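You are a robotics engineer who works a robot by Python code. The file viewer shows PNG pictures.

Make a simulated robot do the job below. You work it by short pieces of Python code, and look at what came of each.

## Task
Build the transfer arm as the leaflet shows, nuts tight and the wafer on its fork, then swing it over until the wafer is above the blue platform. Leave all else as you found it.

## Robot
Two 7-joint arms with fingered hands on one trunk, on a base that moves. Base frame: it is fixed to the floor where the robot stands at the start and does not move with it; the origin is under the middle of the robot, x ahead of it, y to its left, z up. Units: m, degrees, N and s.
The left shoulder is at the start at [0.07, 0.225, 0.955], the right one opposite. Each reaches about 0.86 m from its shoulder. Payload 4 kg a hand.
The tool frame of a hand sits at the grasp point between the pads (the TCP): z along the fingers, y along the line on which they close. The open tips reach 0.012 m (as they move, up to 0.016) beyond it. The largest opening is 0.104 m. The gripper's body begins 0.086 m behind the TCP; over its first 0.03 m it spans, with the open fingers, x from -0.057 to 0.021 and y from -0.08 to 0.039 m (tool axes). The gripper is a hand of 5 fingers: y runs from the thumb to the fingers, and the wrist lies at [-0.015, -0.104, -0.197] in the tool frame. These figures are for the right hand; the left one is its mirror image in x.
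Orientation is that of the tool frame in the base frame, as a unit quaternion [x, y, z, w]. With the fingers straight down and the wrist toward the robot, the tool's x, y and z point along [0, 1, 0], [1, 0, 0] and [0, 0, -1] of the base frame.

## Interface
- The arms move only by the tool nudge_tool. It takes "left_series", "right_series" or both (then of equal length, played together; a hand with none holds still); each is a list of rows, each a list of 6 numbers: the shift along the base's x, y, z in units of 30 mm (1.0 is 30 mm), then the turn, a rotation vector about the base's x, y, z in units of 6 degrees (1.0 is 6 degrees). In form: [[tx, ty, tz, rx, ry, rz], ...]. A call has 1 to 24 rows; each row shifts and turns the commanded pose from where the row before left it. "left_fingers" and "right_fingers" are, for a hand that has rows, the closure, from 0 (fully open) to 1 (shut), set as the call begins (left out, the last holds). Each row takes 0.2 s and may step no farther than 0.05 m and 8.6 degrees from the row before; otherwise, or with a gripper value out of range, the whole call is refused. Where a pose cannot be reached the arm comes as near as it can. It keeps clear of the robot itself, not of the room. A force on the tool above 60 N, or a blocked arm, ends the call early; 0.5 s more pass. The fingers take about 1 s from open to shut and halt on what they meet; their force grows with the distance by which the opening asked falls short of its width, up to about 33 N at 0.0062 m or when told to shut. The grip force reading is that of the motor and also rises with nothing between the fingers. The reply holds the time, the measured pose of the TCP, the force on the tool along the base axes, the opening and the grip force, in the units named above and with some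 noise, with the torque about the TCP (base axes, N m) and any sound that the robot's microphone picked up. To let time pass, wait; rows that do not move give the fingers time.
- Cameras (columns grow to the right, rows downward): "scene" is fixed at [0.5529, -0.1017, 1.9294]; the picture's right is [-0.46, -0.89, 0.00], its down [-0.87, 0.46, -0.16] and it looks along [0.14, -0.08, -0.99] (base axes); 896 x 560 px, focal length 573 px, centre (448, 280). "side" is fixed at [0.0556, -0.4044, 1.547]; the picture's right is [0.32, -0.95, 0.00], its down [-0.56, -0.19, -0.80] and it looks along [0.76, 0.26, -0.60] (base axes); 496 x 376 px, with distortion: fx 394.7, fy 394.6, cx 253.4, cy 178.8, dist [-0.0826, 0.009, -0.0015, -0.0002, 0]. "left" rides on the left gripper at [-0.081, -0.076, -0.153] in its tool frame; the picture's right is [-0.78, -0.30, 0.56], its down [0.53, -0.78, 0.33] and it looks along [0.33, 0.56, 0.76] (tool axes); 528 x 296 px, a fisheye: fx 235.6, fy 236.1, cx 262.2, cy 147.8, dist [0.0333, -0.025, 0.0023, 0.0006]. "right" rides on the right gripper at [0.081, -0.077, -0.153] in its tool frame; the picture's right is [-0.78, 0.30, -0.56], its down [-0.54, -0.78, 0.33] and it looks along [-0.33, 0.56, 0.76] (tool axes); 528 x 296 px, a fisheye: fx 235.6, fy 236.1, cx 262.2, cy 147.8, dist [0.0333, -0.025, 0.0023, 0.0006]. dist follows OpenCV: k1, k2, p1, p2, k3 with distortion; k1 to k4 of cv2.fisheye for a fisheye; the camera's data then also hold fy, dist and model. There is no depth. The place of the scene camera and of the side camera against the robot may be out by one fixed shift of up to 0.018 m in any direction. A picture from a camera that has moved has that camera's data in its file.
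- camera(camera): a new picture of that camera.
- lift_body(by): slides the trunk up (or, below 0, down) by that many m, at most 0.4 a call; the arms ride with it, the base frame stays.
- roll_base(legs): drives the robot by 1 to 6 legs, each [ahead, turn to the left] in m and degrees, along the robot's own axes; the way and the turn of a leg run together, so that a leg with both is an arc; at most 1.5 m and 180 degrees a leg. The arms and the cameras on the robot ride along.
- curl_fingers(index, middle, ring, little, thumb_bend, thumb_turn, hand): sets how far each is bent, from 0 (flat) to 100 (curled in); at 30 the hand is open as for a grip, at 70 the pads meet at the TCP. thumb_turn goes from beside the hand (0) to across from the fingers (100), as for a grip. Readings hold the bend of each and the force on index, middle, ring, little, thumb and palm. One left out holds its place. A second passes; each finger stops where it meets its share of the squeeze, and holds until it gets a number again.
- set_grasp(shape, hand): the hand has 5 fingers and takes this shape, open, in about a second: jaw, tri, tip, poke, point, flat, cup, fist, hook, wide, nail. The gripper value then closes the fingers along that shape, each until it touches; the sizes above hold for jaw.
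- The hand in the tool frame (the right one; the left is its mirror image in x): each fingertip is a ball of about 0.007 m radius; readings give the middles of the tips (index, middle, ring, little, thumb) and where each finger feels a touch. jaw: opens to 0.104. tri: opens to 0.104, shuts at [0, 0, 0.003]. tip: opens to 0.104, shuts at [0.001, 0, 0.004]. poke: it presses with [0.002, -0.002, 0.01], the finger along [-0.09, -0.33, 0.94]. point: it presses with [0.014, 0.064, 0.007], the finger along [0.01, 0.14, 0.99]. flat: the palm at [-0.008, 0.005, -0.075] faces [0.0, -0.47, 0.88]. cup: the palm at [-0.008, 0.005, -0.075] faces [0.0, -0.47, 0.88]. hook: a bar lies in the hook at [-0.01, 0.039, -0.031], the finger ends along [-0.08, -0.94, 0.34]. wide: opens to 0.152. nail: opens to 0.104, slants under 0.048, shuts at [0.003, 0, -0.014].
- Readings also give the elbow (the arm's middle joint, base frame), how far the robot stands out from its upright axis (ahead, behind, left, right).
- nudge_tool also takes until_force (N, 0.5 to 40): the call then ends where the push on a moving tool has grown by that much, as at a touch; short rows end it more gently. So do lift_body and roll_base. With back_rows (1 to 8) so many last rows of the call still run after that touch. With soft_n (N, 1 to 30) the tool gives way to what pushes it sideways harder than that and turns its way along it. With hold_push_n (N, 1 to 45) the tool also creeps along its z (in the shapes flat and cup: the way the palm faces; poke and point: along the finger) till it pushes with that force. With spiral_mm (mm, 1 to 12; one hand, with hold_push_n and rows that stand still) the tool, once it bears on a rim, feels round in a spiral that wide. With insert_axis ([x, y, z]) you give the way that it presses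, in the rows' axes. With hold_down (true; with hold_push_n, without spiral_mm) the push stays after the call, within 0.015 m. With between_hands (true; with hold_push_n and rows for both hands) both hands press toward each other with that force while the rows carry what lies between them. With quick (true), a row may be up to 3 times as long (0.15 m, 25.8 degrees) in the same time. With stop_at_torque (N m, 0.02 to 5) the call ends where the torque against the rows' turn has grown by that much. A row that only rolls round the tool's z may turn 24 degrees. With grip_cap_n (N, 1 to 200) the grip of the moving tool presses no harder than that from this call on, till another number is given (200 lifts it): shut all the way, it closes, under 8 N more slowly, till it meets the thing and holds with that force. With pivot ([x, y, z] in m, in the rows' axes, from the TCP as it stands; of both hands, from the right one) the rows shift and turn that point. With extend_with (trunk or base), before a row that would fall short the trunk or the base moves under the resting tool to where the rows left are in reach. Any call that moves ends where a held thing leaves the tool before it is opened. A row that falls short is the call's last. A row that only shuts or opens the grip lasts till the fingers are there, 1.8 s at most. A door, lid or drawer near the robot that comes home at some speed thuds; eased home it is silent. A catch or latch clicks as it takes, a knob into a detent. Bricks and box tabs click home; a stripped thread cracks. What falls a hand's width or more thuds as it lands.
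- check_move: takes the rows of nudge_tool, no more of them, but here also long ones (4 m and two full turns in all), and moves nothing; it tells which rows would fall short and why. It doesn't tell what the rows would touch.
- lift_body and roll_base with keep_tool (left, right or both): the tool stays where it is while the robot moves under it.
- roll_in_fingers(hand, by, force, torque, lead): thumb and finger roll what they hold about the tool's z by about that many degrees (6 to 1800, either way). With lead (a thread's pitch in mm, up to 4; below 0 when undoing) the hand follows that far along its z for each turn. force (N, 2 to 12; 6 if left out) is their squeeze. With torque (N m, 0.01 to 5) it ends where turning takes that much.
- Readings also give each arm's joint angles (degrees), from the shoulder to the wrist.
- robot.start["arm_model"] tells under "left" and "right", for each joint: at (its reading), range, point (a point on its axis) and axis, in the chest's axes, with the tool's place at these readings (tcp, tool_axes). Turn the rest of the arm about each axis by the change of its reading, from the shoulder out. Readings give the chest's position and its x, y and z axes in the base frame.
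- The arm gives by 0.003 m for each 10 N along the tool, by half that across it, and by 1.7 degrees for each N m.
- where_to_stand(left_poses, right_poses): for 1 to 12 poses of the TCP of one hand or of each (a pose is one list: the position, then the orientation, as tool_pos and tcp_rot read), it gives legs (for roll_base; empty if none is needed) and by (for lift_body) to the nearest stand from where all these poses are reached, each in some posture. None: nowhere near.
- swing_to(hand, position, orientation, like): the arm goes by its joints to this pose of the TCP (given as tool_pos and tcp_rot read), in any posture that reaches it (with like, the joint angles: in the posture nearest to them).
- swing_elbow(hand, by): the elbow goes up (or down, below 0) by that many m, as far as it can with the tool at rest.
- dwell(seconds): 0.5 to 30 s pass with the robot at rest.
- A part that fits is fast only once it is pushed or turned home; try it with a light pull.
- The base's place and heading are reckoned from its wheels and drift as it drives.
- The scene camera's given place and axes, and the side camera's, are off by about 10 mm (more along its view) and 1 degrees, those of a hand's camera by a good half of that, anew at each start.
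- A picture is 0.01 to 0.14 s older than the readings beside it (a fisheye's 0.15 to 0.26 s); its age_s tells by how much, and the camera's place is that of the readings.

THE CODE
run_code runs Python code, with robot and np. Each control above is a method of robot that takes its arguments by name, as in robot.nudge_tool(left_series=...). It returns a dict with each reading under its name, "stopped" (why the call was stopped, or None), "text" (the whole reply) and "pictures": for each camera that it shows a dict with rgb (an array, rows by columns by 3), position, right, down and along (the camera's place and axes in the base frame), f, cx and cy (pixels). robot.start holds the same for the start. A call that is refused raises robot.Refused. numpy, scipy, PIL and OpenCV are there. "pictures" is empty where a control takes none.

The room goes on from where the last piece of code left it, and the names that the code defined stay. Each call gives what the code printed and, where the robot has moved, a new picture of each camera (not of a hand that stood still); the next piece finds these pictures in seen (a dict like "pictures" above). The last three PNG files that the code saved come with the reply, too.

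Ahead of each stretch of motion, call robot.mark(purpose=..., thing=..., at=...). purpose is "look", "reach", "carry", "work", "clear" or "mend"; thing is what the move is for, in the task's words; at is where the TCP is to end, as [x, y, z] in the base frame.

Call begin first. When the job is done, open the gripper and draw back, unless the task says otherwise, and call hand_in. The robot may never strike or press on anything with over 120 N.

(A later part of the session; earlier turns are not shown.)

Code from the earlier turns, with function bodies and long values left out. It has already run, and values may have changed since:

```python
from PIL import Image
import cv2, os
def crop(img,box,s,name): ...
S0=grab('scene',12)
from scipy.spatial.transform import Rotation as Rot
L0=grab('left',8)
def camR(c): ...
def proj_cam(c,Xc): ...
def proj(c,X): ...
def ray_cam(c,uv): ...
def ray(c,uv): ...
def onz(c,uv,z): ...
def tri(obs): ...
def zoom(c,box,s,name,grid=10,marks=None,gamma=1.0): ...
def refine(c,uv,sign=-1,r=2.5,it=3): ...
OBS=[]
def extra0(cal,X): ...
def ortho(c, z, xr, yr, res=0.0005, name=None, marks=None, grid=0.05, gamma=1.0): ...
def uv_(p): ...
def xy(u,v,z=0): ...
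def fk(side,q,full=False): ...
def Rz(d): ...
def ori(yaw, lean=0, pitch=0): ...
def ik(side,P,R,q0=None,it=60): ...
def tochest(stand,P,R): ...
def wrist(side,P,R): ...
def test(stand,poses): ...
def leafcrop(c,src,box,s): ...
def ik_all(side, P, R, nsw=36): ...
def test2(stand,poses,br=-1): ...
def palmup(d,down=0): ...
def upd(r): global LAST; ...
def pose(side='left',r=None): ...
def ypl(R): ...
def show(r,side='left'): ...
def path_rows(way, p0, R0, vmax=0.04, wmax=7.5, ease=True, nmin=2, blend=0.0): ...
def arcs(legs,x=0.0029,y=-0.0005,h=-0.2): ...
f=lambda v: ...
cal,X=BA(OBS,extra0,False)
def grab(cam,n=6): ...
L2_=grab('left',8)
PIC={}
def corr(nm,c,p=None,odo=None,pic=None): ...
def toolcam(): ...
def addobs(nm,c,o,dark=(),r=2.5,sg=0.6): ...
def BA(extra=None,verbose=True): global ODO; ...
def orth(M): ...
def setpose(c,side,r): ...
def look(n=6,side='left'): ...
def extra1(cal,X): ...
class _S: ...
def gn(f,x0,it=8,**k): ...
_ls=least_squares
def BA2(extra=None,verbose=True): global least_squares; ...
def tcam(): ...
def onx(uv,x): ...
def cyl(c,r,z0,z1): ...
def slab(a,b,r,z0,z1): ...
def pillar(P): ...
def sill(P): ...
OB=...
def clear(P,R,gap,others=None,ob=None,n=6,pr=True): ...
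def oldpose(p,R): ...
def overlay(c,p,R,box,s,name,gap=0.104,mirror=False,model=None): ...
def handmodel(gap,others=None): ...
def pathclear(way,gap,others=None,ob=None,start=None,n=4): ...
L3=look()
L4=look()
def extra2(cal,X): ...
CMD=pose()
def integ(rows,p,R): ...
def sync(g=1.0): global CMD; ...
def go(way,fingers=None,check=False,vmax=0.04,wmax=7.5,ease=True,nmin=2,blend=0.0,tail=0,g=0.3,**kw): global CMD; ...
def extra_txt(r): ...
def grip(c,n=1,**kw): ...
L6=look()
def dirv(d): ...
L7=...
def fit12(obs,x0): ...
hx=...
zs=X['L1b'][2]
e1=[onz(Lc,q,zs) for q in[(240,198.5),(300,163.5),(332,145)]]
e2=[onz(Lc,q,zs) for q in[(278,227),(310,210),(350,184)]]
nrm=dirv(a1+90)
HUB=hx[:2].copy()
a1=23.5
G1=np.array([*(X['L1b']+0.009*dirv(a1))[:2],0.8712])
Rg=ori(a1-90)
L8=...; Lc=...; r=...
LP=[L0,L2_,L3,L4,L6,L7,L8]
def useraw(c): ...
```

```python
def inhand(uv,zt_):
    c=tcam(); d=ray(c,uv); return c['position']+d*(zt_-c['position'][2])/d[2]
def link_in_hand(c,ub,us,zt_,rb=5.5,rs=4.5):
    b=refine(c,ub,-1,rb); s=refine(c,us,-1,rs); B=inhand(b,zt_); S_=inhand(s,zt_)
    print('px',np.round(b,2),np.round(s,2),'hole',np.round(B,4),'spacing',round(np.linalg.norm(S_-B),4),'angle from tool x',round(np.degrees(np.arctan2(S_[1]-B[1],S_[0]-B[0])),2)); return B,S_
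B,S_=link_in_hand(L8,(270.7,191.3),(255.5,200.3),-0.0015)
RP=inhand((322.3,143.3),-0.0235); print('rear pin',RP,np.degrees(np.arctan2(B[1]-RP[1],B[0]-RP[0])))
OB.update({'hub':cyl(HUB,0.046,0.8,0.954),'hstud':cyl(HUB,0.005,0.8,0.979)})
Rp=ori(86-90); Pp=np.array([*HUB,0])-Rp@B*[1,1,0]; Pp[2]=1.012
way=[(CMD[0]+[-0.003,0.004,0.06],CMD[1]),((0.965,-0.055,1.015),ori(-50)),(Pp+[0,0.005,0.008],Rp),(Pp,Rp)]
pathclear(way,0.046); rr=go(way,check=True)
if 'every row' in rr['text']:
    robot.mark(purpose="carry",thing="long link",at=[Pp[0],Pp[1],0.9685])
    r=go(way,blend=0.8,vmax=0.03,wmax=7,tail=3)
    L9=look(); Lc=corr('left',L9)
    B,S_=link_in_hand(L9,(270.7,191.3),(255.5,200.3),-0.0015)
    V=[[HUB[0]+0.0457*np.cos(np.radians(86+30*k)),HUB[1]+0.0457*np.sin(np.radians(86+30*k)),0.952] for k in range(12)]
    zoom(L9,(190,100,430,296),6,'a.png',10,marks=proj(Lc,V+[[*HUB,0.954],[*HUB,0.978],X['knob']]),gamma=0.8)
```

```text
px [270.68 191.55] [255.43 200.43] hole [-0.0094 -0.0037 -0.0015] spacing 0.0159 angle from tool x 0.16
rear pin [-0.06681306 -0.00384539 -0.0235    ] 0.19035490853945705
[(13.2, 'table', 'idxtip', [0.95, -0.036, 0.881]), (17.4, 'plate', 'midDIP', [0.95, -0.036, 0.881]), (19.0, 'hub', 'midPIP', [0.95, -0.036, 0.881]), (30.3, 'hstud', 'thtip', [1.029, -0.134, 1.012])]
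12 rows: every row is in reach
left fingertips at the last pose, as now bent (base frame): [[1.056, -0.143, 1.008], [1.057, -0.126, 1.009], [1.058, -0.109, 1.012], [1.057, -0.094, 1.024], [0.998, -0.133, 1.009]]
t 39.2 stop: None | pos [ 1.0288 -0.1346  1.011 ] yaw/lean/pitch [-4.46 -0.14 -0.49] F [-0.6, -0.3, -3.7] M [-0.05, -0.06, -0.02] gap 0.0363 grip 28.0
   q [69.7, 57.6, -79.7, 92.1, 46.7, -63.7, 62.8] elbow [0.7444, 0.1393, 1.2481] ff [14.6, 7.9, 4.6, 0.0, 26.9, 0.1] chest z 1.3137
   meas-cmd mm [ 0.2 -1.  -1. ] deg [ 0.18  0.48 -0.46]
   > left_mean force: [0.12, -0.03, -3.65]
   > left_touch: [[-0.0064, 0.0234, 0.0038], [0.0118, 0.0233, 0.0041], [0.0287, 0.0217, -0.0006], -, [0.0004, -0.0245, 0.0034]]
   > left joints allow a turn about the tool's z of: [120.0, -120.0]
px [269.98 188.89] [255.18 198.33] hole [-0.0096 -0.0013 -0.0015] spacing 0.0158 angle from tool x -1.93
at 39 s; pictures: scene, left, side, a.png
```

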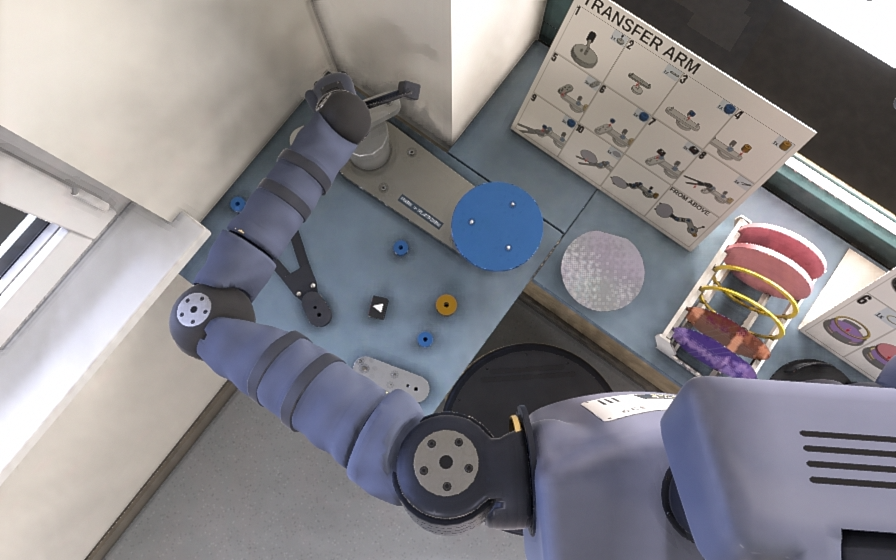

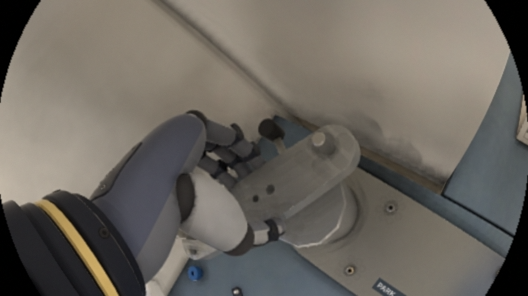

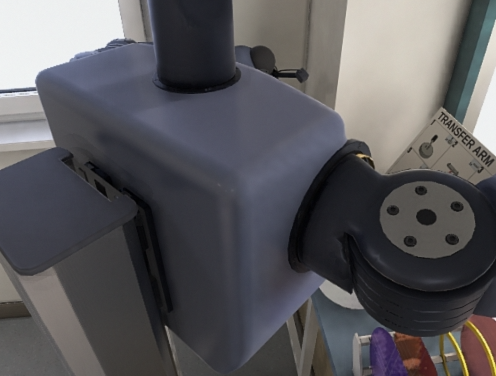

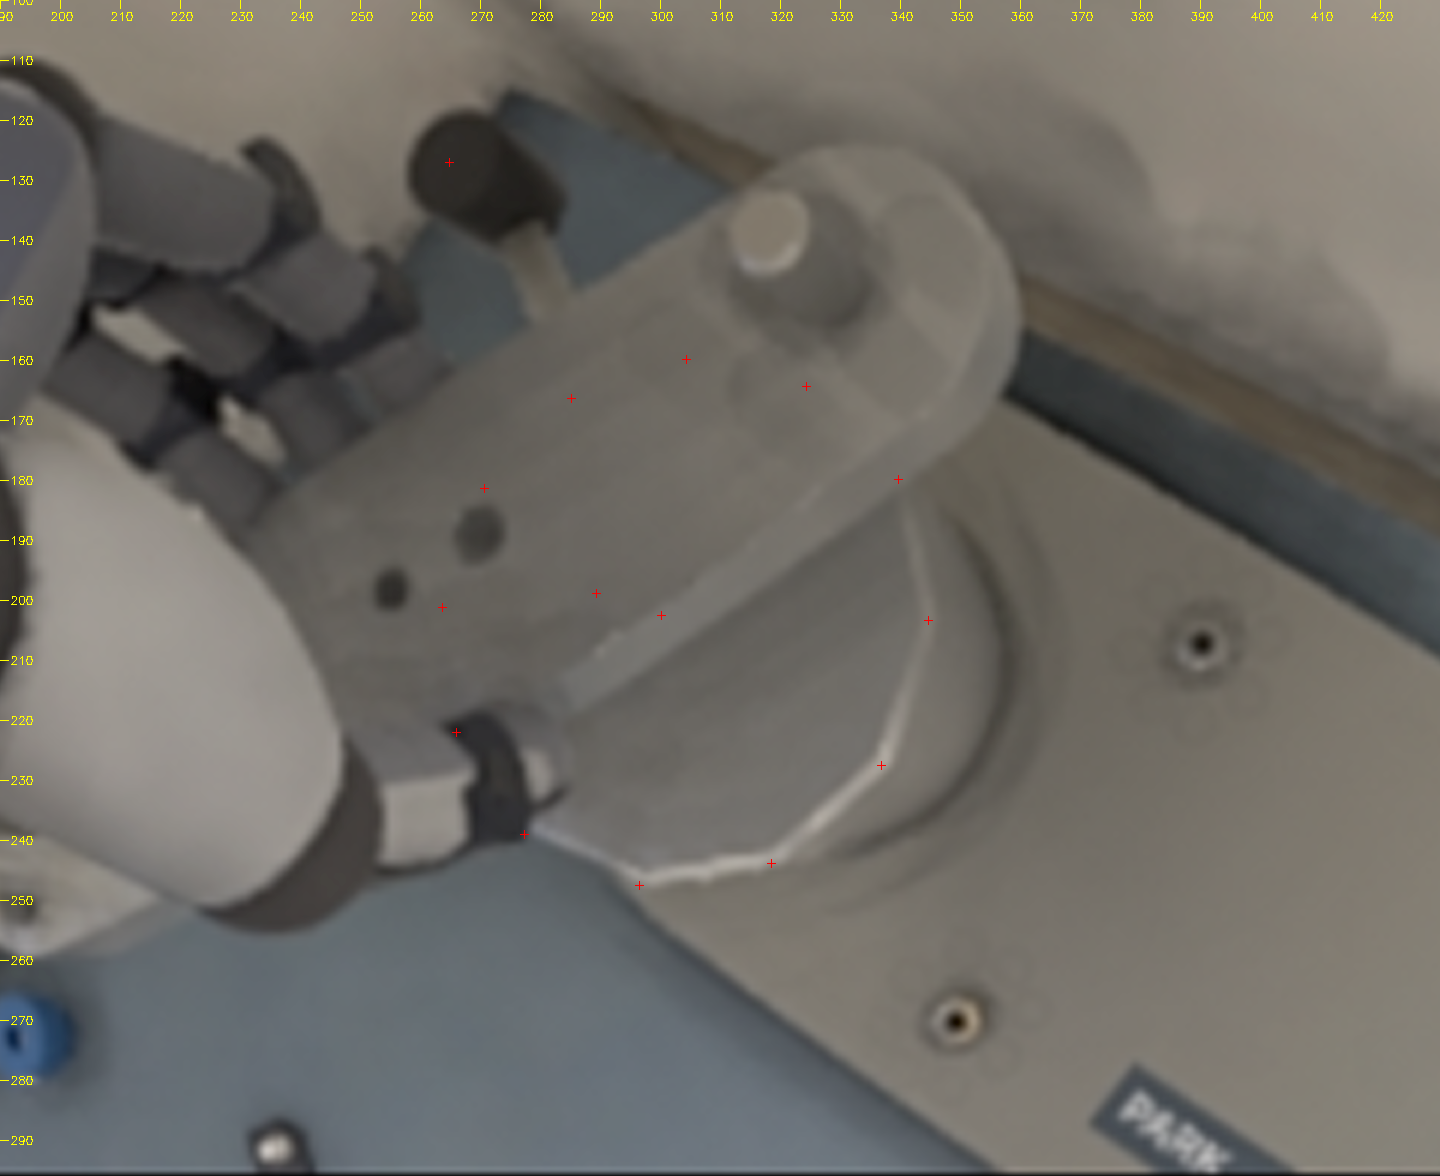

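```python
a=zoom(L8,(170,225,250,275),9,None,10,gamma=0.8); b=zoom(L9,(170,225,250,275),9,None,10,gamma=0.8)
c=zoom(L8,(295,118,375,198),9,None,10,gamma=0.8); d=zoom(L9,(295,118,375,198),9,None,10,gamma=0.8)
Image.fromarray(np.vstack([np.hstack([a,b]),np.hstack([c,d])])).save('a.png')
S3=grab('scene',4); zoom(S3,(280,60,430,200),7,'b.png',10);
```

```text
at 39 s; pictures: a.png, b.png
```

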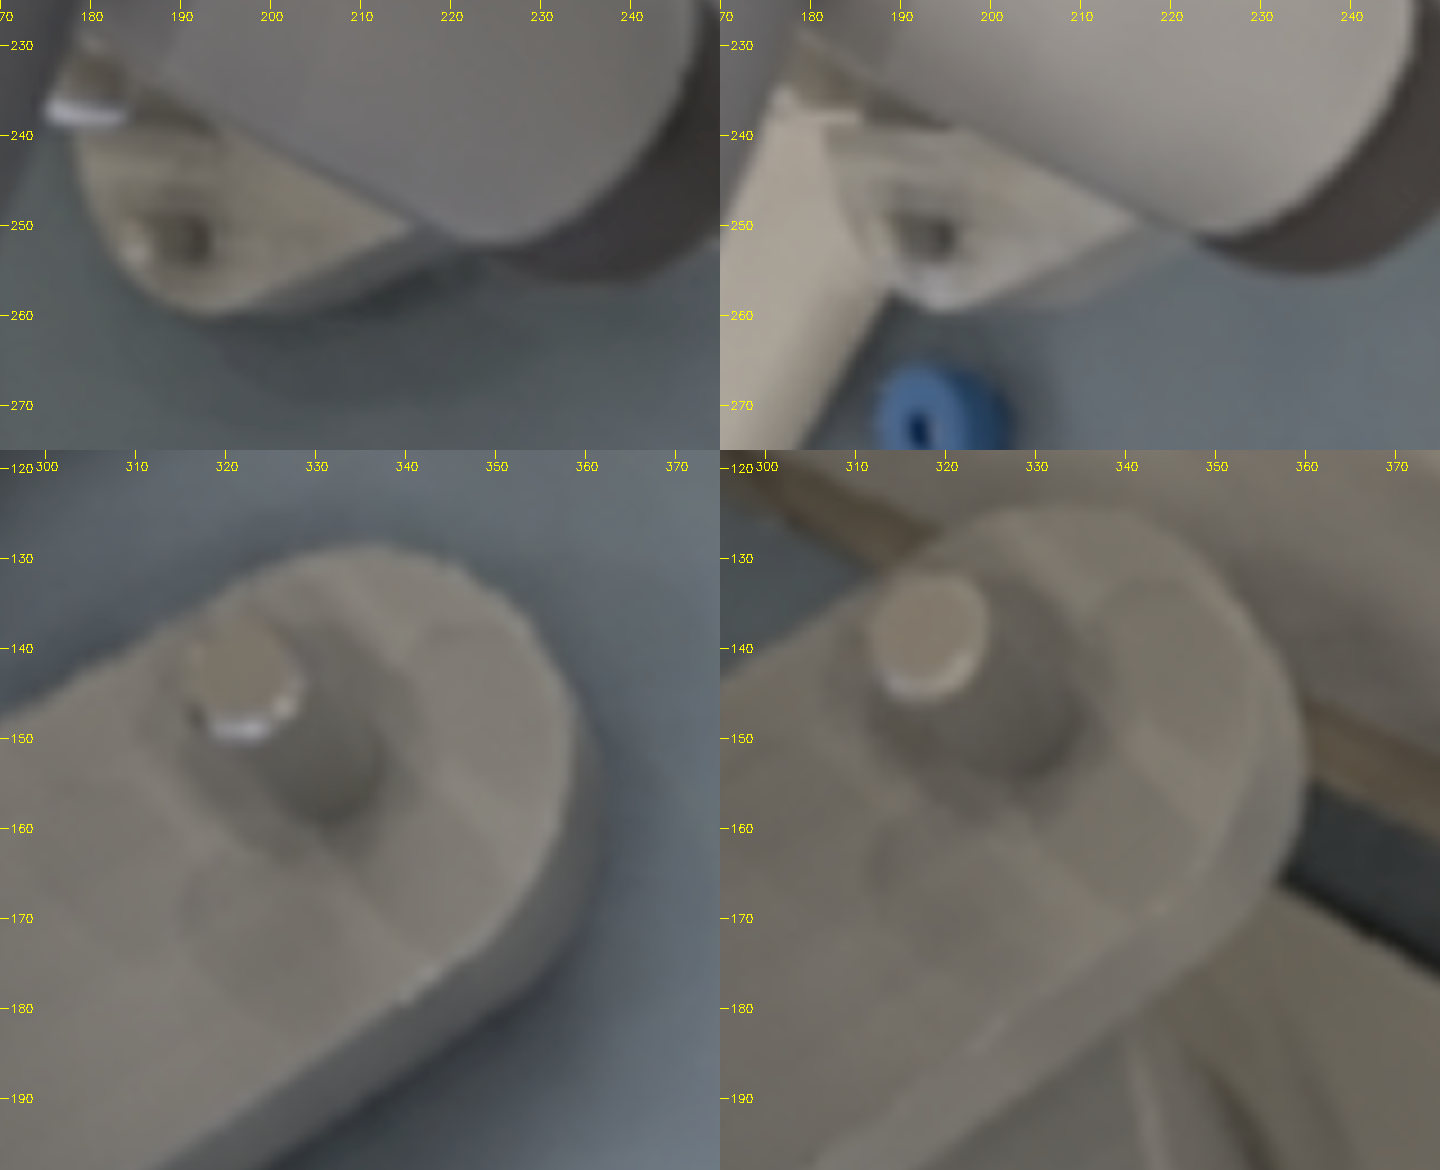

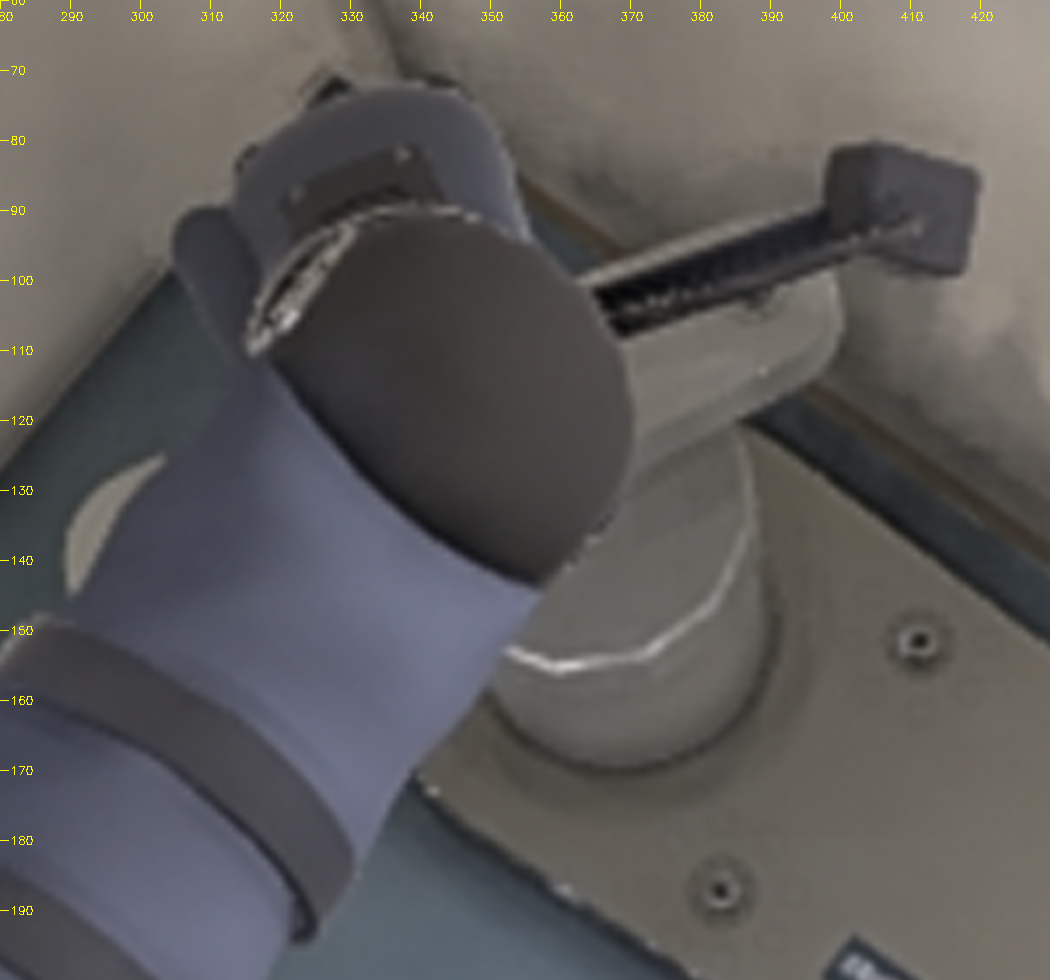

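```python
def fitmove(P0,uv1,sg=0.4,c0=(0.005,0,0.003),pr=(0.003,0.003,0.0008,2,5,5)):
    P0=np.array(P0); c0=np.array(c0); tc=tcam()
    def T(x,P): return (P-c0)@Rot.from_rotvec(np.radians(x[3:])).as_matrix().T+c0+x[:3]
    f=lambda x: np.r_[((proj(tc,T(x,P0))-np.array(uv1))/np.reshape(sg,(-1,1))).ravel(),x/np.array(pr)]
    s=_ls(f,np.zeros(6),x_scale=pr); print('move mm',np.round(s.x[:3]*1000,1),'deg',np.round(s.x[3:],2),'res',np.round(f(s.x)[:-6],1))
    return (lambda P:T(s.x,np.array(P))),Rot.from_rotvec(np.radians(s.x[3:])).as_matrix()
P0=[inhand((270.68,191.55),-0.0015),inhand((255.43,200.43),-0.0015),inhand((322.6,143.3),-0.0235),inhand((331,153),-0.0015),inhand((190.5,251.8),-0.004)]
T,dR=fitmove(P0,[(269.98,188.89),(255.18,198.33),(318.3,138.6),(327.5,148),(193,251.2)],sg=[0.2,0.2,0.4,0.7,0.4])
Hb=T(P0[0]+[0,0,0.016]); print('hole bottom in tool',Hb)
Lc=corr('left',L9)
vs=[(297,246.6),(319,243.3),(337.3,227),(344.7,203)]
def hubfit(c,vs,z=0.9525,R=0.0457):
    W=np.array([onz(c,q,z)[:2] for q in vs])
    def f(x):
        V=np.array([[x[0]+R*np.cos(np.radians(x[2]+30*k)),x[1]+R*np.sin(np.radians(x[2]+30*k))] for k in range(12)])
        return np.concatenate([V[np.argmin(np.linalg.norm(V-w,axis=1))]-w for w in W])*1000
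    s=_ls(f,[*HUB,86],x_scale=[1e-3,1e-3,1]); print('hub',np.round(s.x,4),np.round(f(s.x),1)); return s.x
h9=hubfit(Lc,vs); hubfit(Lc,vs,0.954); hubfit(corr('left',L2_),[(409.3,149.5),(421.5,163.7),(438.3,170.3),(456,168)])
print(onz(Lc,(266.3,127.3),X['knob'][2]),X['knob'],onz(Lc,refine(L9,(390.3,207.3)),0.874),onz(Lc,refine(L9,(349.3,270.1)),0.874),X['s2'],X['s1'])
p,R=pose(); print('hole now',p+R@Hb,'link axes',np.round(R@dR,3))
```

```text
move mm [-0.3  2.   0.3] deg [ 0.51 -1.97 -1.04] res [-0.7  0.2 -0.  -0.3  0.3 -0.3  1.1  0.6  0.4  0.4]
hole bottom in tool [-0.01008993 -0.00146752  0.01431695]
hub [ 1.0245 -0.1435 85.905 ] [-0.2  0.4  0.1  0.   0.1 -0.  -0.  -0.5]
hub [ 1.0242 -0.1439 85.905 ] [-0.2  0.7  0.1  0.1  0.1 -0.1  0.  -0.7]
hub [ 1.0235 -0.1429 86.2424] [ 0.6  0.5 -0.1  0.9 -0.7 -0.3  0.3 -1.1]
[ 1.12203141 -0.1513867   0.96229925] [ 1.12385496 -0.14997837  0.96229925] [ 0.9809332  -0.21476505  0.874     ] [ 0.94129362 -0.13324688  0.874     ] [ 0.98244448 -0.21517874  0.87055505] [ 0.94257575 -0.13345812  0.87055508]
hole now [ 1.02643275 -0.14450012  0.99667104] link axes [[ 0.059  0.998 -0.02 ]
 [ 0.998 -0.06  -0.03 ]
 [-0.032 -0.018 -0.999]]
at 39 s; pictures: none, as the robot has not moved
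```

```python
def delta_to(Pdes,Rdes):
    # commanded pose that brings the measured pose to the wanted one
    p,R=pose(); return CMD[0]+(np.array(Pdes)-p),Rdes@R.T@CMD[1]
Rd=ori(86.0+0.17-90)@dR.T
Pd=np.array([1.0244,-0.1436,0.984])-Rd@Hb
Pc,Rc_=delta_to(Pd,Rd); print(Pd,ypl(Rd),Pc)
r=go([(Pc,Rc_)],vmax=0.008,ease=False,tail=0,g=0)
r=go([(Pc-[0,0,0.033],Rc_)],vmax=0.004,ease=False,until_force=5,g=0)
p,R=pose(); print('hole',p+R@Hb)
```

```text
[ 1.02655344 -0.13415705  0.99866727] [-4.88 -1.97  0.49] [ 1.0263861  -0.13348593  0.99936727]
t 39.9 stop: None | pos [ 1.0264 -0.1351  0.9988] yaw/lean/pitch [-4.47 -1.73  0.66] F [-0.1, 0.5, -3.5] M [-0.06, 0.03, 0.01] gap 0.0363 grip 28.0
   q [68.5, 56.9, -80.5, 92.8, 42.8, -64.0, 65.1] elbow [0.7443, 0.1345, 1.2447] ff [14.6, 7.9, 4.6, 0.0, 27.0, 0.1] chest z 1.3137
   meas-cmd mm [ 0.  -1.6 -0.6] deg [-0.12  0.19  0.1 ]
   > left_touch: [[-0.0059, 0.0234, 0.0048], [0.0115, 0.0232, 0.004], [0.0279, 0.0218, -0.0001], -, [-0.0003, -0.025, 0.0034]]
   > left joints allow a turn about the tool's z of: [120.0, -120.0]
t 42.2 stop: stopped in row 9 (left hand): the force on the tool changed by as much as was asked; the commanded pose now lies on the row's line, as far along as the tool got | pos [ 1.0256 -0.133   0.9755] yaw/lean/pitch [-4.47 -1.82  0.9 ] F [1.7, -2.2, -2.1] M [-0.06, -0.04, -0.03] gap 0.0364 grip 28.0
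   q [68.1, 56.4, -83.4, 91.5, 41.5, -61.2, 67.1] elbow [0.748, 0.1336, 1.2377] ff [15.0, 9.0, 4.8, 0.1, 27.0, 0.0] chest z 1.3093
   meas-cmd mm [-0.8  0.5  9.1] deg [-0.05 -0.06  0.1 ]
   > left_touch: [[-0.0052, 0.0232, 0.0041], [0.0107, 0.0221, 0.0039], [0.0264, 0.0235, 0.0025], -, [0.0004, -0.0254, 0.0023]]
   > left joints allow a turn about the tool's z of: [120.0, -120.0]
hole [ 1.0236158  -0.14250455  0.96084865]
at 42 s; pictures: scene, left, side
```

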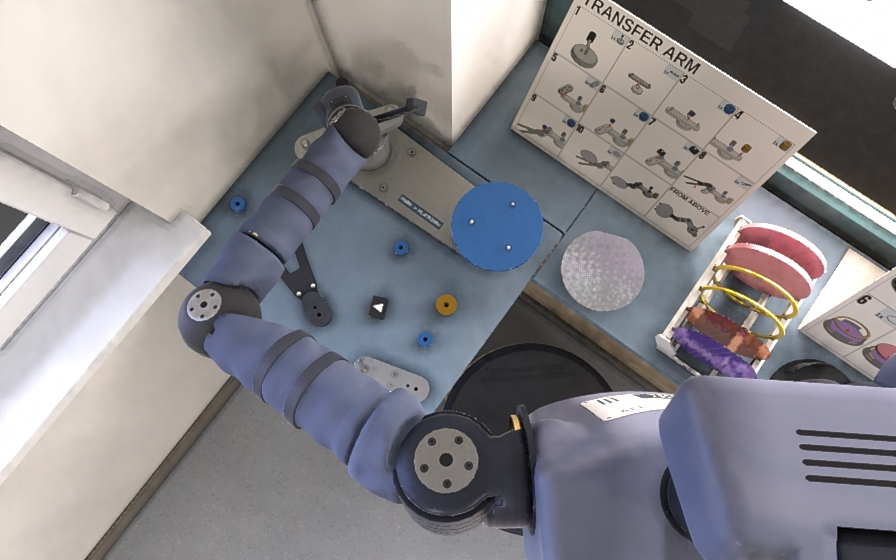

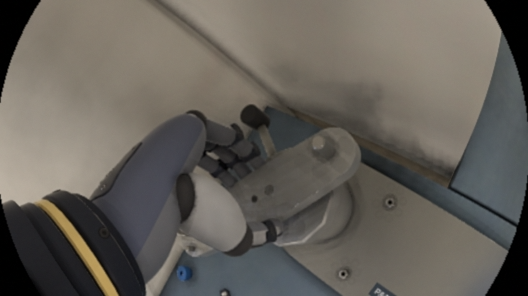

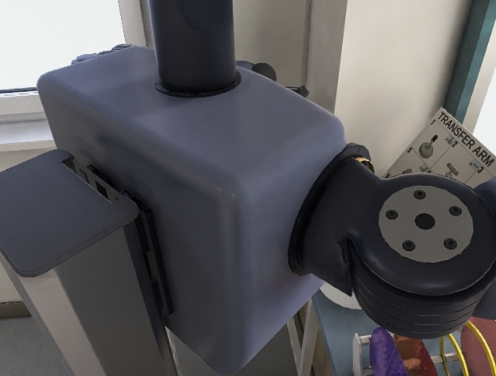

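```python
L10=look(); Lc=corr('left',L10)
zoom(L10,(170,100,400,280),6.5,'a.png',10,gamma=0.8)
print(refine(L10,(269.5,189),-1,5.5),refine(L10,(254.7,198.3),-1,4.5),refine(L9,(193,251.2),-1,3),refine(L10,(191,249),-1,3))
```

```text
[268.81694173 189.22510863] [254.02599398 198.51871302] [193.70508099 251.13019542] [192.08626029 248.0222939 ]
at 42 s; pictures: a.png
```

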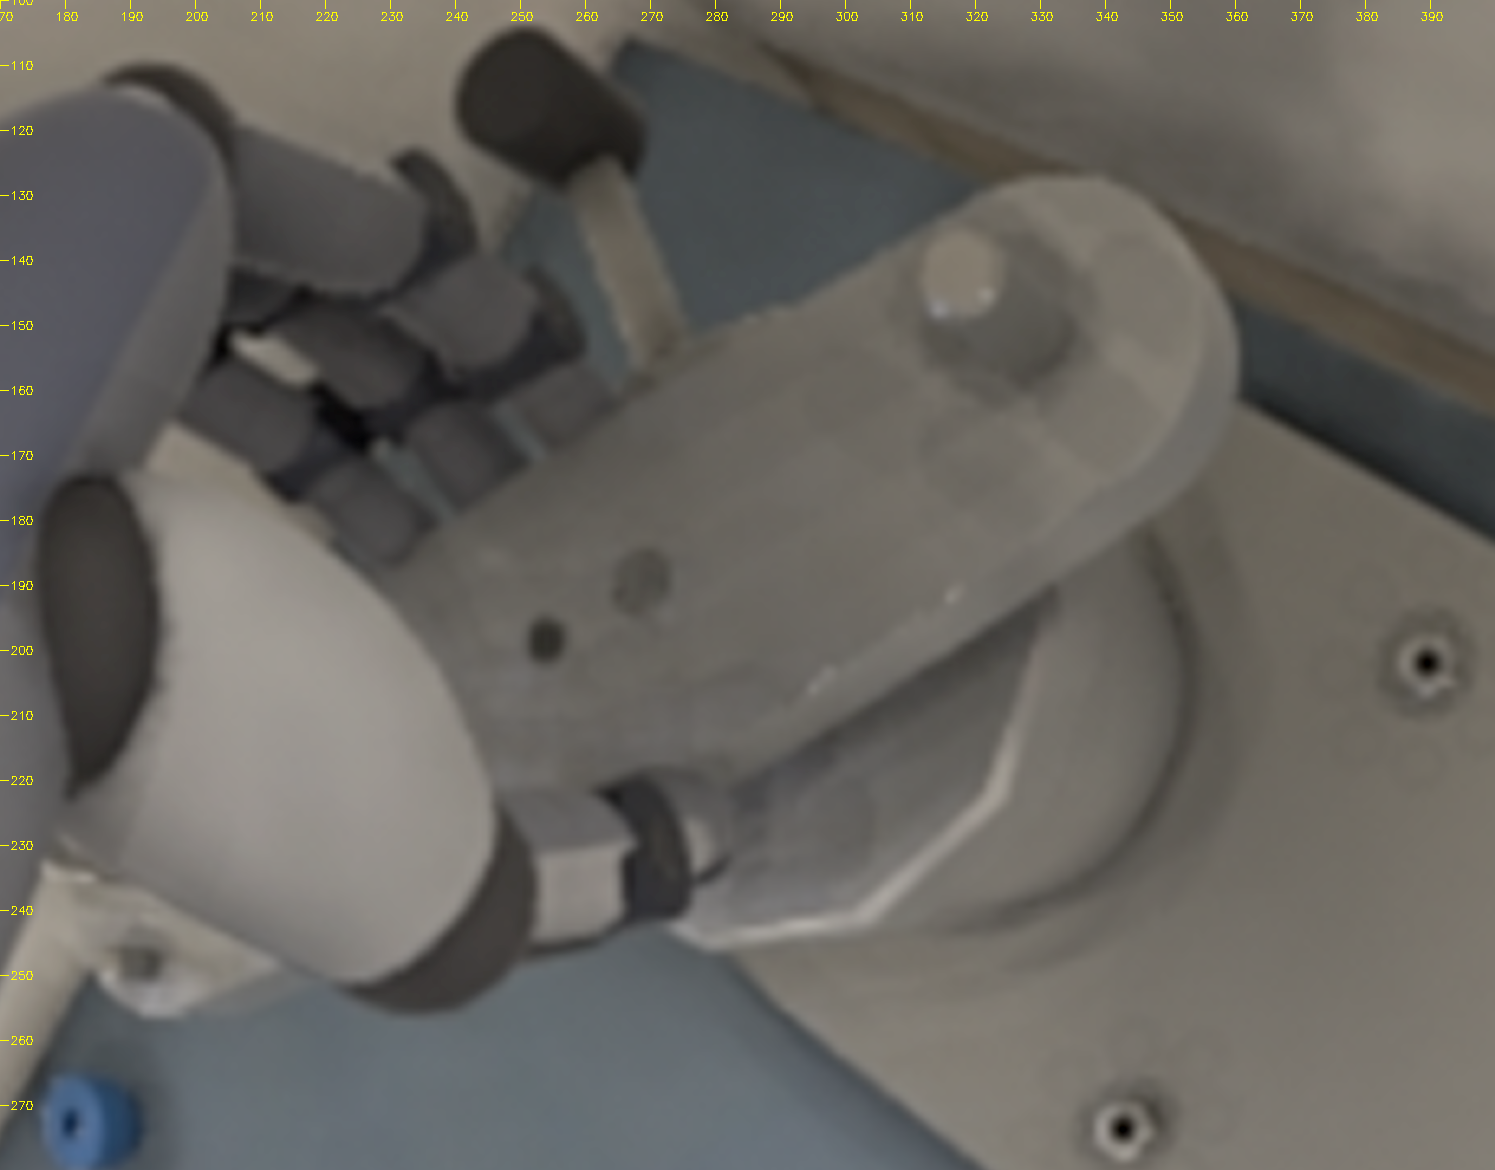

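```python
T,dR=fitmove(P0,[(268.82,189.23),(254.03,198.52),(318,142.3),(327,151.5),(191.4,248.1)],sg=[0.2,0.2,0.4,0.7,0.4],pr=(0.003,0.003,0.0015,2,5,5))
Hb=T(P0[0]+[0,0,0.016]); p,R=pose(); print('hole',p+R@Hb,'link ypl',ypl(R@dR))
vs=[(279,245),(302.5,242),(324.5,222)]
for z in(0.950,0.9525,0.955): hubfit(Lc,vs,z)
print(onz(Lc,(249.5,114),X['knob'][2]),onz(Lc,refine(L10,(389.5,202)),0.874),onz(Lc,refine(L10,(342.7,273.7)),0.874))
```

```text
move mm [1.3 3.1 1.4] deg [ 0.19 -1.66  0.81] res [-0.5  1.5 -0.2 -1.6  0.3 -0.4  1.1  0.   0.5  0.5]
hole [ 1.02445365 -0.14077045  0.95978557] link ypl [-5.28 -0.18  0.7 ]
hub [ 1.0246 -0.1413 85.6036] [-0.   0.1  0.3 -0.8 -0.2  0.7]
hub [ 1.024  -0.1424 85.6036] [ 0.   0.4  0.2 -0.8 -0.2  0.4]
hub [ 1.0233 -0.1435 85.6036] [ 0.1  0.7  0.1 -0.8 -0.2  0.1]
[ 1.12081352 -0.14973999  0.96229925] [ 0.98075481 -0.21246066  0.874     ] [ 0.94136745 -0.13096197  0.874     ]
at 42 s; pictures: none, as the robot has not moved
```

```python
def press(n=6,**kw):
    r=upd(robot.nudge_tool(left_series=[[0.]*6]*n,**kw)); sync(1.0); show(r); extra_txt(r); return r
robot.mark(purpose="work",thing="long link",at=(pose()[0]-[0,0,0.006]).tolist())
r=press(7,hold_push_n=8,soft_n=2)
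p,R=pose(); print('hole',p+R@Hb)
L11=look(); zoom(L11,(170,100,400,280),6.5,'a.png',10,gamma=0.8);
```

```text
t 43.7 stop: None | pos [ 1.0256 -0.1325  0.9751] yaw/lean/pitch [-4.79 -1.98  0.73] F [1.8, -0.1, 4.4] M [-0.02, -0.04, -0.08] gap 0.0365 grip 27.9
   q [68.0, 56.3, -83.3, 91.1, 41.7, -60.9, 66.5] elbow [0.748, 0.1336, 1.2377] ff [15.9, 8.9, 3.7, 0.0, 27.0, 0.0] chest z 1.3093
   > left_mean force: [1.44, -0.38, 3.09]
   > left_touch: [[-0.0061, 0.0226, 0.0038], [0.0105, 0.0229, 0.0038], [0.0281, 0.0229, 0.0012], -, [0.0005, -0.025, 0.0027]]
   > left joints allow a turn about the tool's z of: [120.0, -120.0]
hole [ 1.02436633 -0.1402169   0.95936581]
at 44 s; pictures: scene, side, a.png
```

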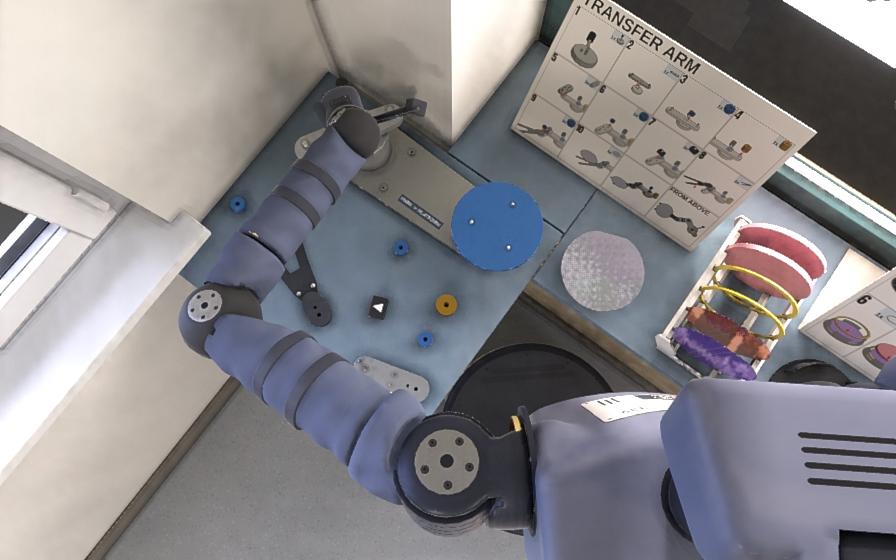

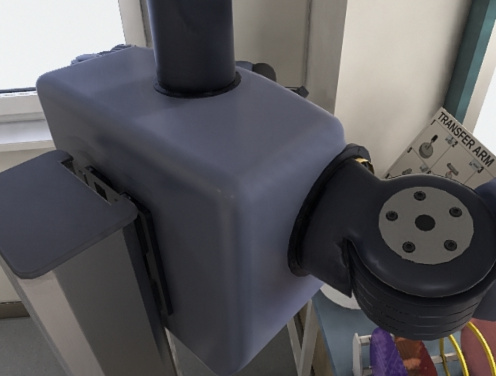

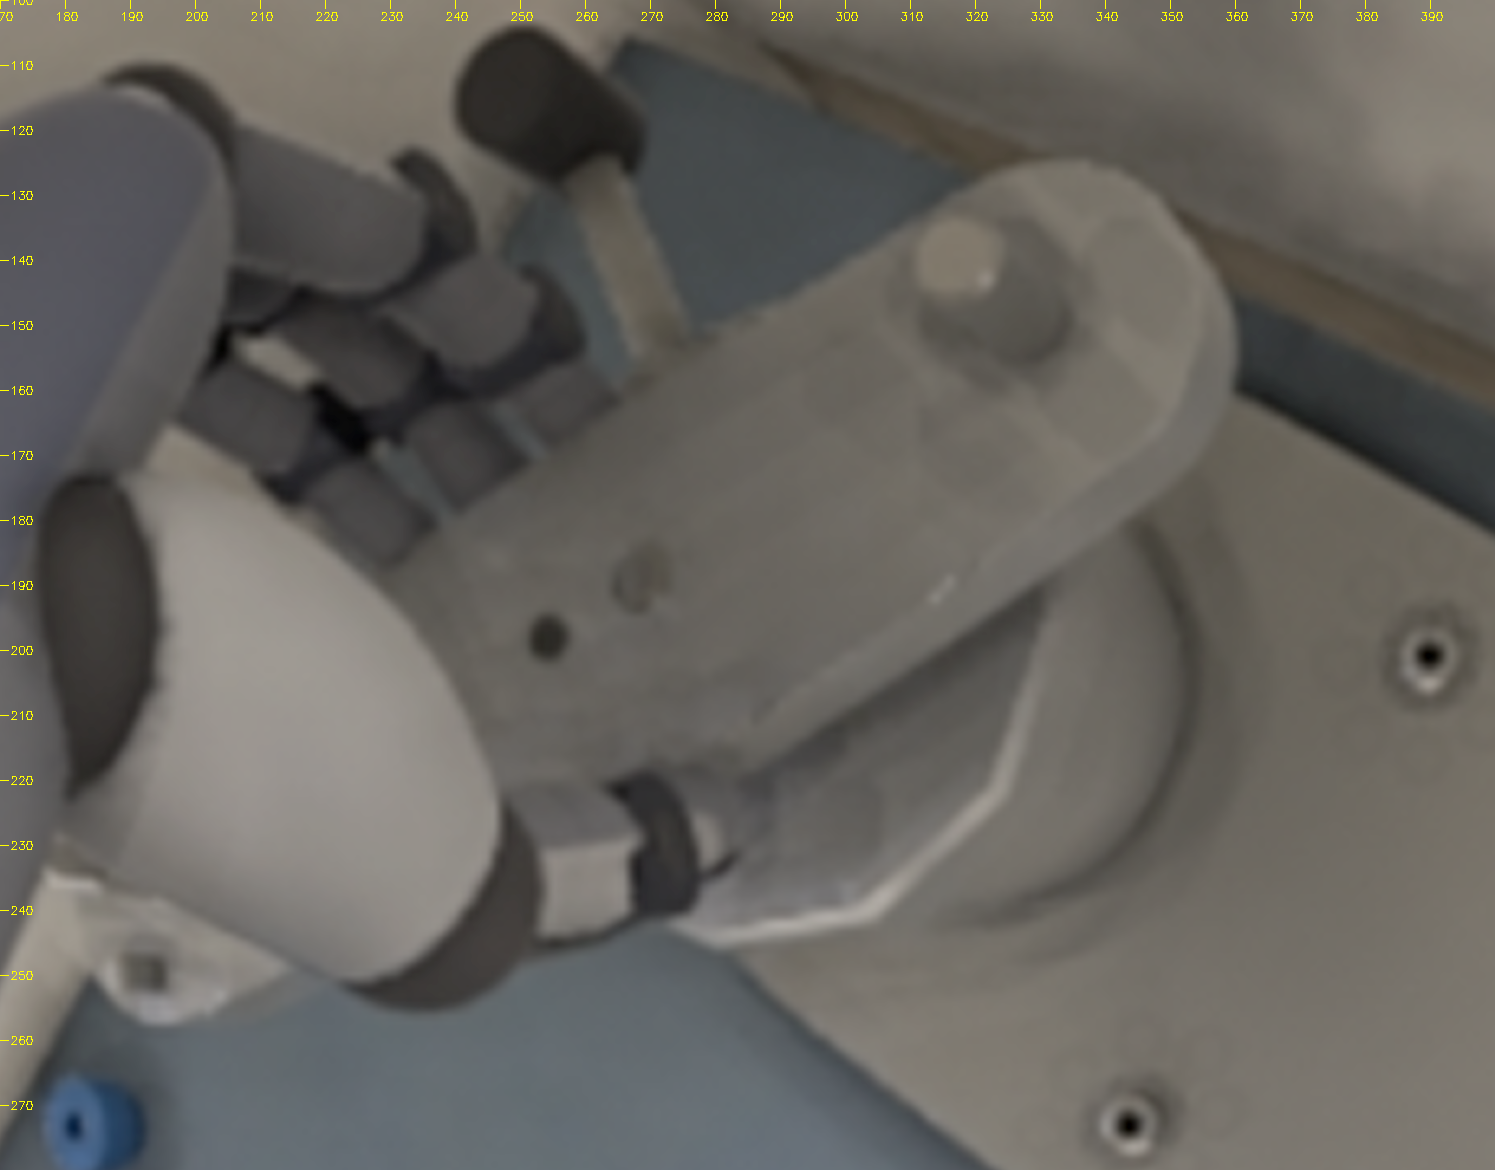

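```python
def stretch(o):
    lo,hi=np.percentile(o,[1,99]); return np.clip((o.astype(float)-lo)/(hi-lo)*255,0,255).astype(np.uint8)
def pinview(c,ang,w=0.03,z0=0.95,z1=0.985,res=0.00006,ctr=None):
    # vertical plane through the stud, square to the view
    ctr=HUB if ctr is None else ctr
    d=np.array([*(ctr[:2]-c['position'][:2]),0]); d/=np.linalg.norm(d); e=np.array([d[1],-d[0],0])
    ss=np.arange(-w,w,res); zs=np.arange(z1,z0,-res); Z,SS=np.meshgrid(zs,ss,indexing='ij')
    P=np.array([*ctr[:2],0])+SS.reshape(-1,1)*e+Z.reshape(-1,1)*[0,0,1]
    uv=proj(c,P).astype(np.float32); o=cv2.remap(c['f32'],uv[:,0].reshape(Z.shape),uv[:,1].reshape(Z.shape),cv2.INTER_CUBIC)
    o=np.ascontiguousarray(stretch(o))
    for s in np.arange(-w,w,0.002): cv2.line(o,(int((s+w)/res),0),(int((s+w)/res),14 if abs(round(s*1000))%10==0 else 6),(255,0,0),1)
    dist=np.linalg.norm(ctr[:2]-c['position'][:2])
    print('view dir',round(np.degrees(np.arctan2(d[1],d[0])),1),'expected dowel offsets mm',{a:round(1000*(0.016*dirv(a)@e)*dist/(dist+0.016*dirv(a)@d),2) for a in(80,83,86,89,92)})
    return o
Image.fromarray(np.vstack([pinview(corr('left',L7),86,z0=0.925),pinview(corr('left',L8),86,z0=0.93)])).save('a.png')
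```

```text
view dir -38.9 expected dowel offsets mm {80: np.float64(-14.49), 83: np.float64(-14.09), 86: np.float64(-13.66), 89: np.float64(-13.18), 92: np.float64(-12.66)}
view dir -38.5 expected dowel offsets mm {80: np.float64(-14.53), 83: np.float64(-14.14), 86: np.float64(-13.71), 89: np.float64(-13.24), 92: np.float64(-12.73)}
at 44 s; pictures: a.png
```

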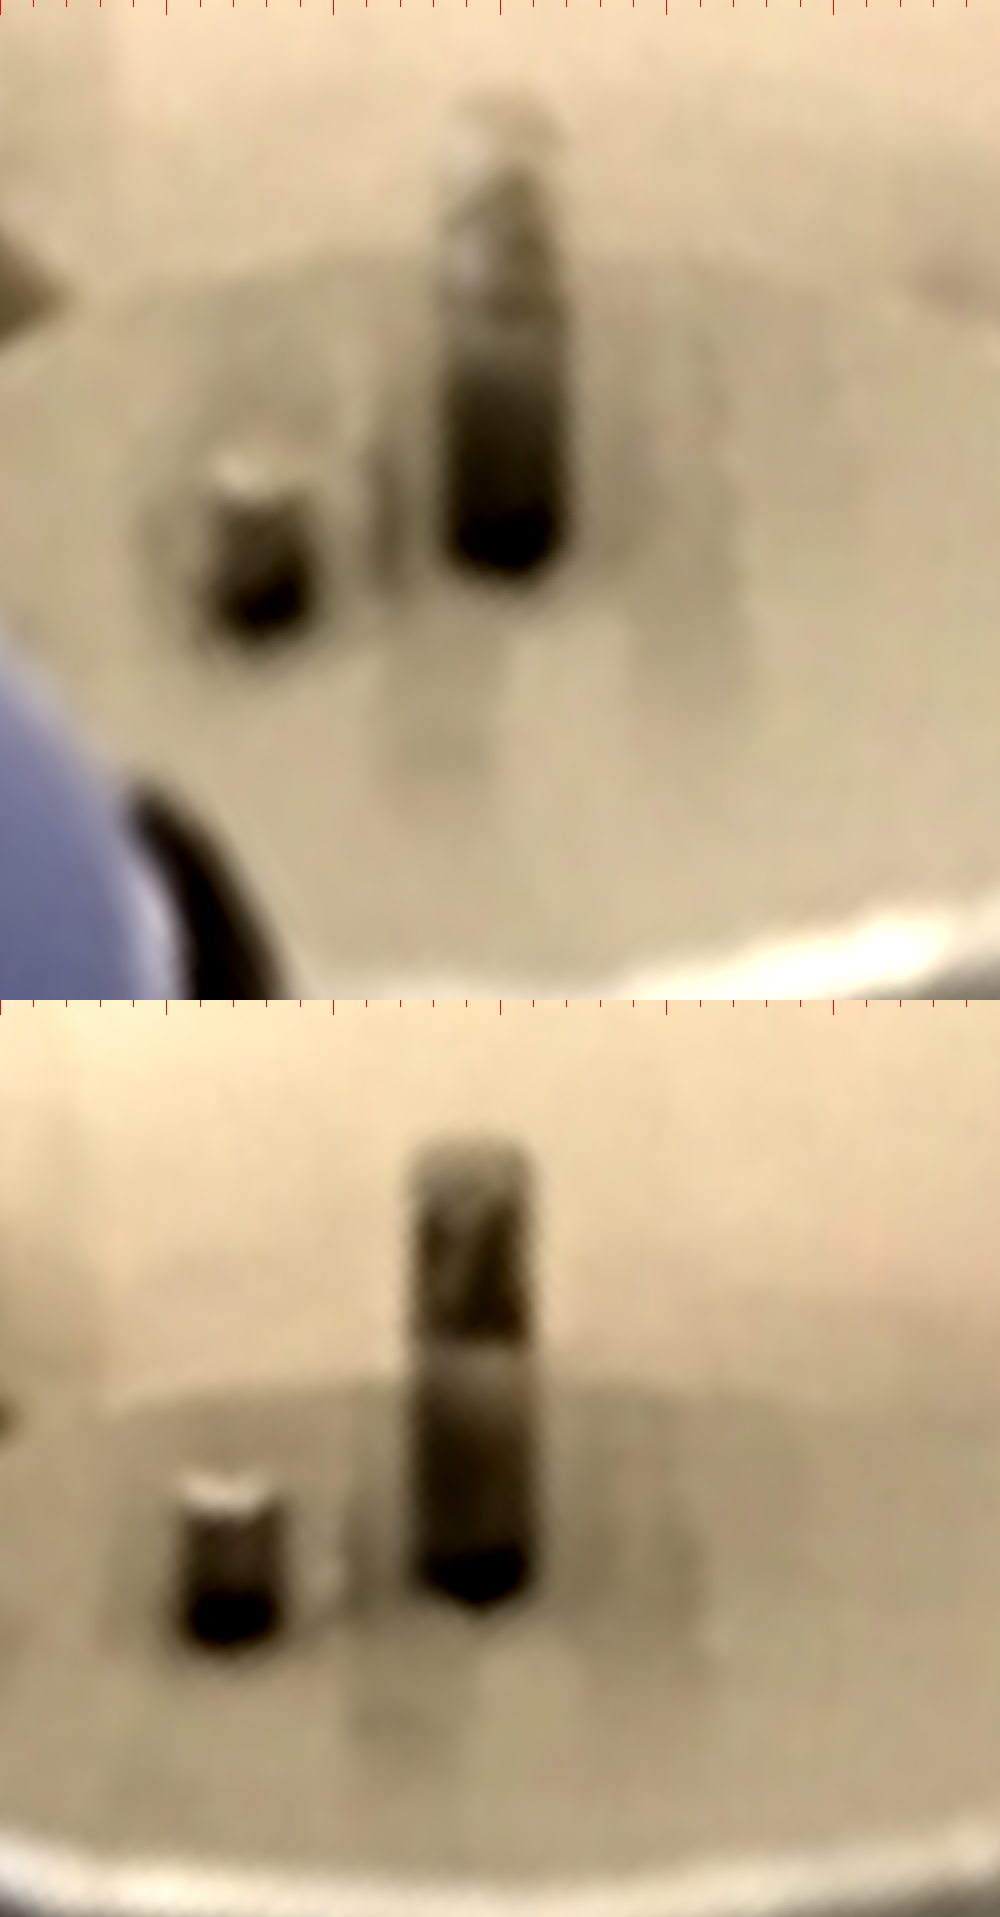

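```python
def twist(deg,n,piv,push=5,tail=3,**kw):
    global CMD
    p,R=CMD; rows=[]; q=p.copy()
    for i in range(n):
        q2=piv+Rz(deg*(i+1)/n)@(p-piv); rows.append([float(x) for x in np.r_[(q2-q)/0.03,0,0,deg/n/6]]); q=q2
    r=upd(robot.nudge_tool(left_series=rows+[[0.]*6]*tail,hold_push_n=push,**kw)); sync(1.0); show(r); extra_txt(r); return r
p,R=pose()
r=twist(-4.0,9,p+R@Hb,push=5)
p,R=pose(); print('hole',p+R@Hb)
L12=look(); zoom(L12,(170,100,400,280),6.5,'a.png',10,gamma=0.8);
```

```text
t 46.5 stop: None | pos [ 1.0263 -0.1334  0.9718] yaw/lean/pitch [-8.77 -1.91  0.58] F [-0.4, -0.2, -2.9] M [-0.06, 0.04, -0.02] gap 0.0363 grip 28.3
   q [67.8, 57.1, -83.4, 90.8, 43.2, -57.8, 62.1] elbow [0.7444, 0.1384, 1.2363] ff [14.7, 7.6, 3.7, 0.0, 26.2, 0.0] chest z 1.3093
   > left_mean force: [0.16, -0.15, -0.32]
   > left_touch: [[-0.0063, 0.0229, 0.0045], [0.0116, 0.0231, 0.0041], [0.0271, 0.0214, 0.0011], -, [0.0002, -0.0253, 0.0026]]
   > left joints allow a turn about the tool's z of: [110.0, -120.0]
hole [ 1.02449264 -0.1410238   0.95607587]
at 46 s; pictures: scene, left, side, a.png
```

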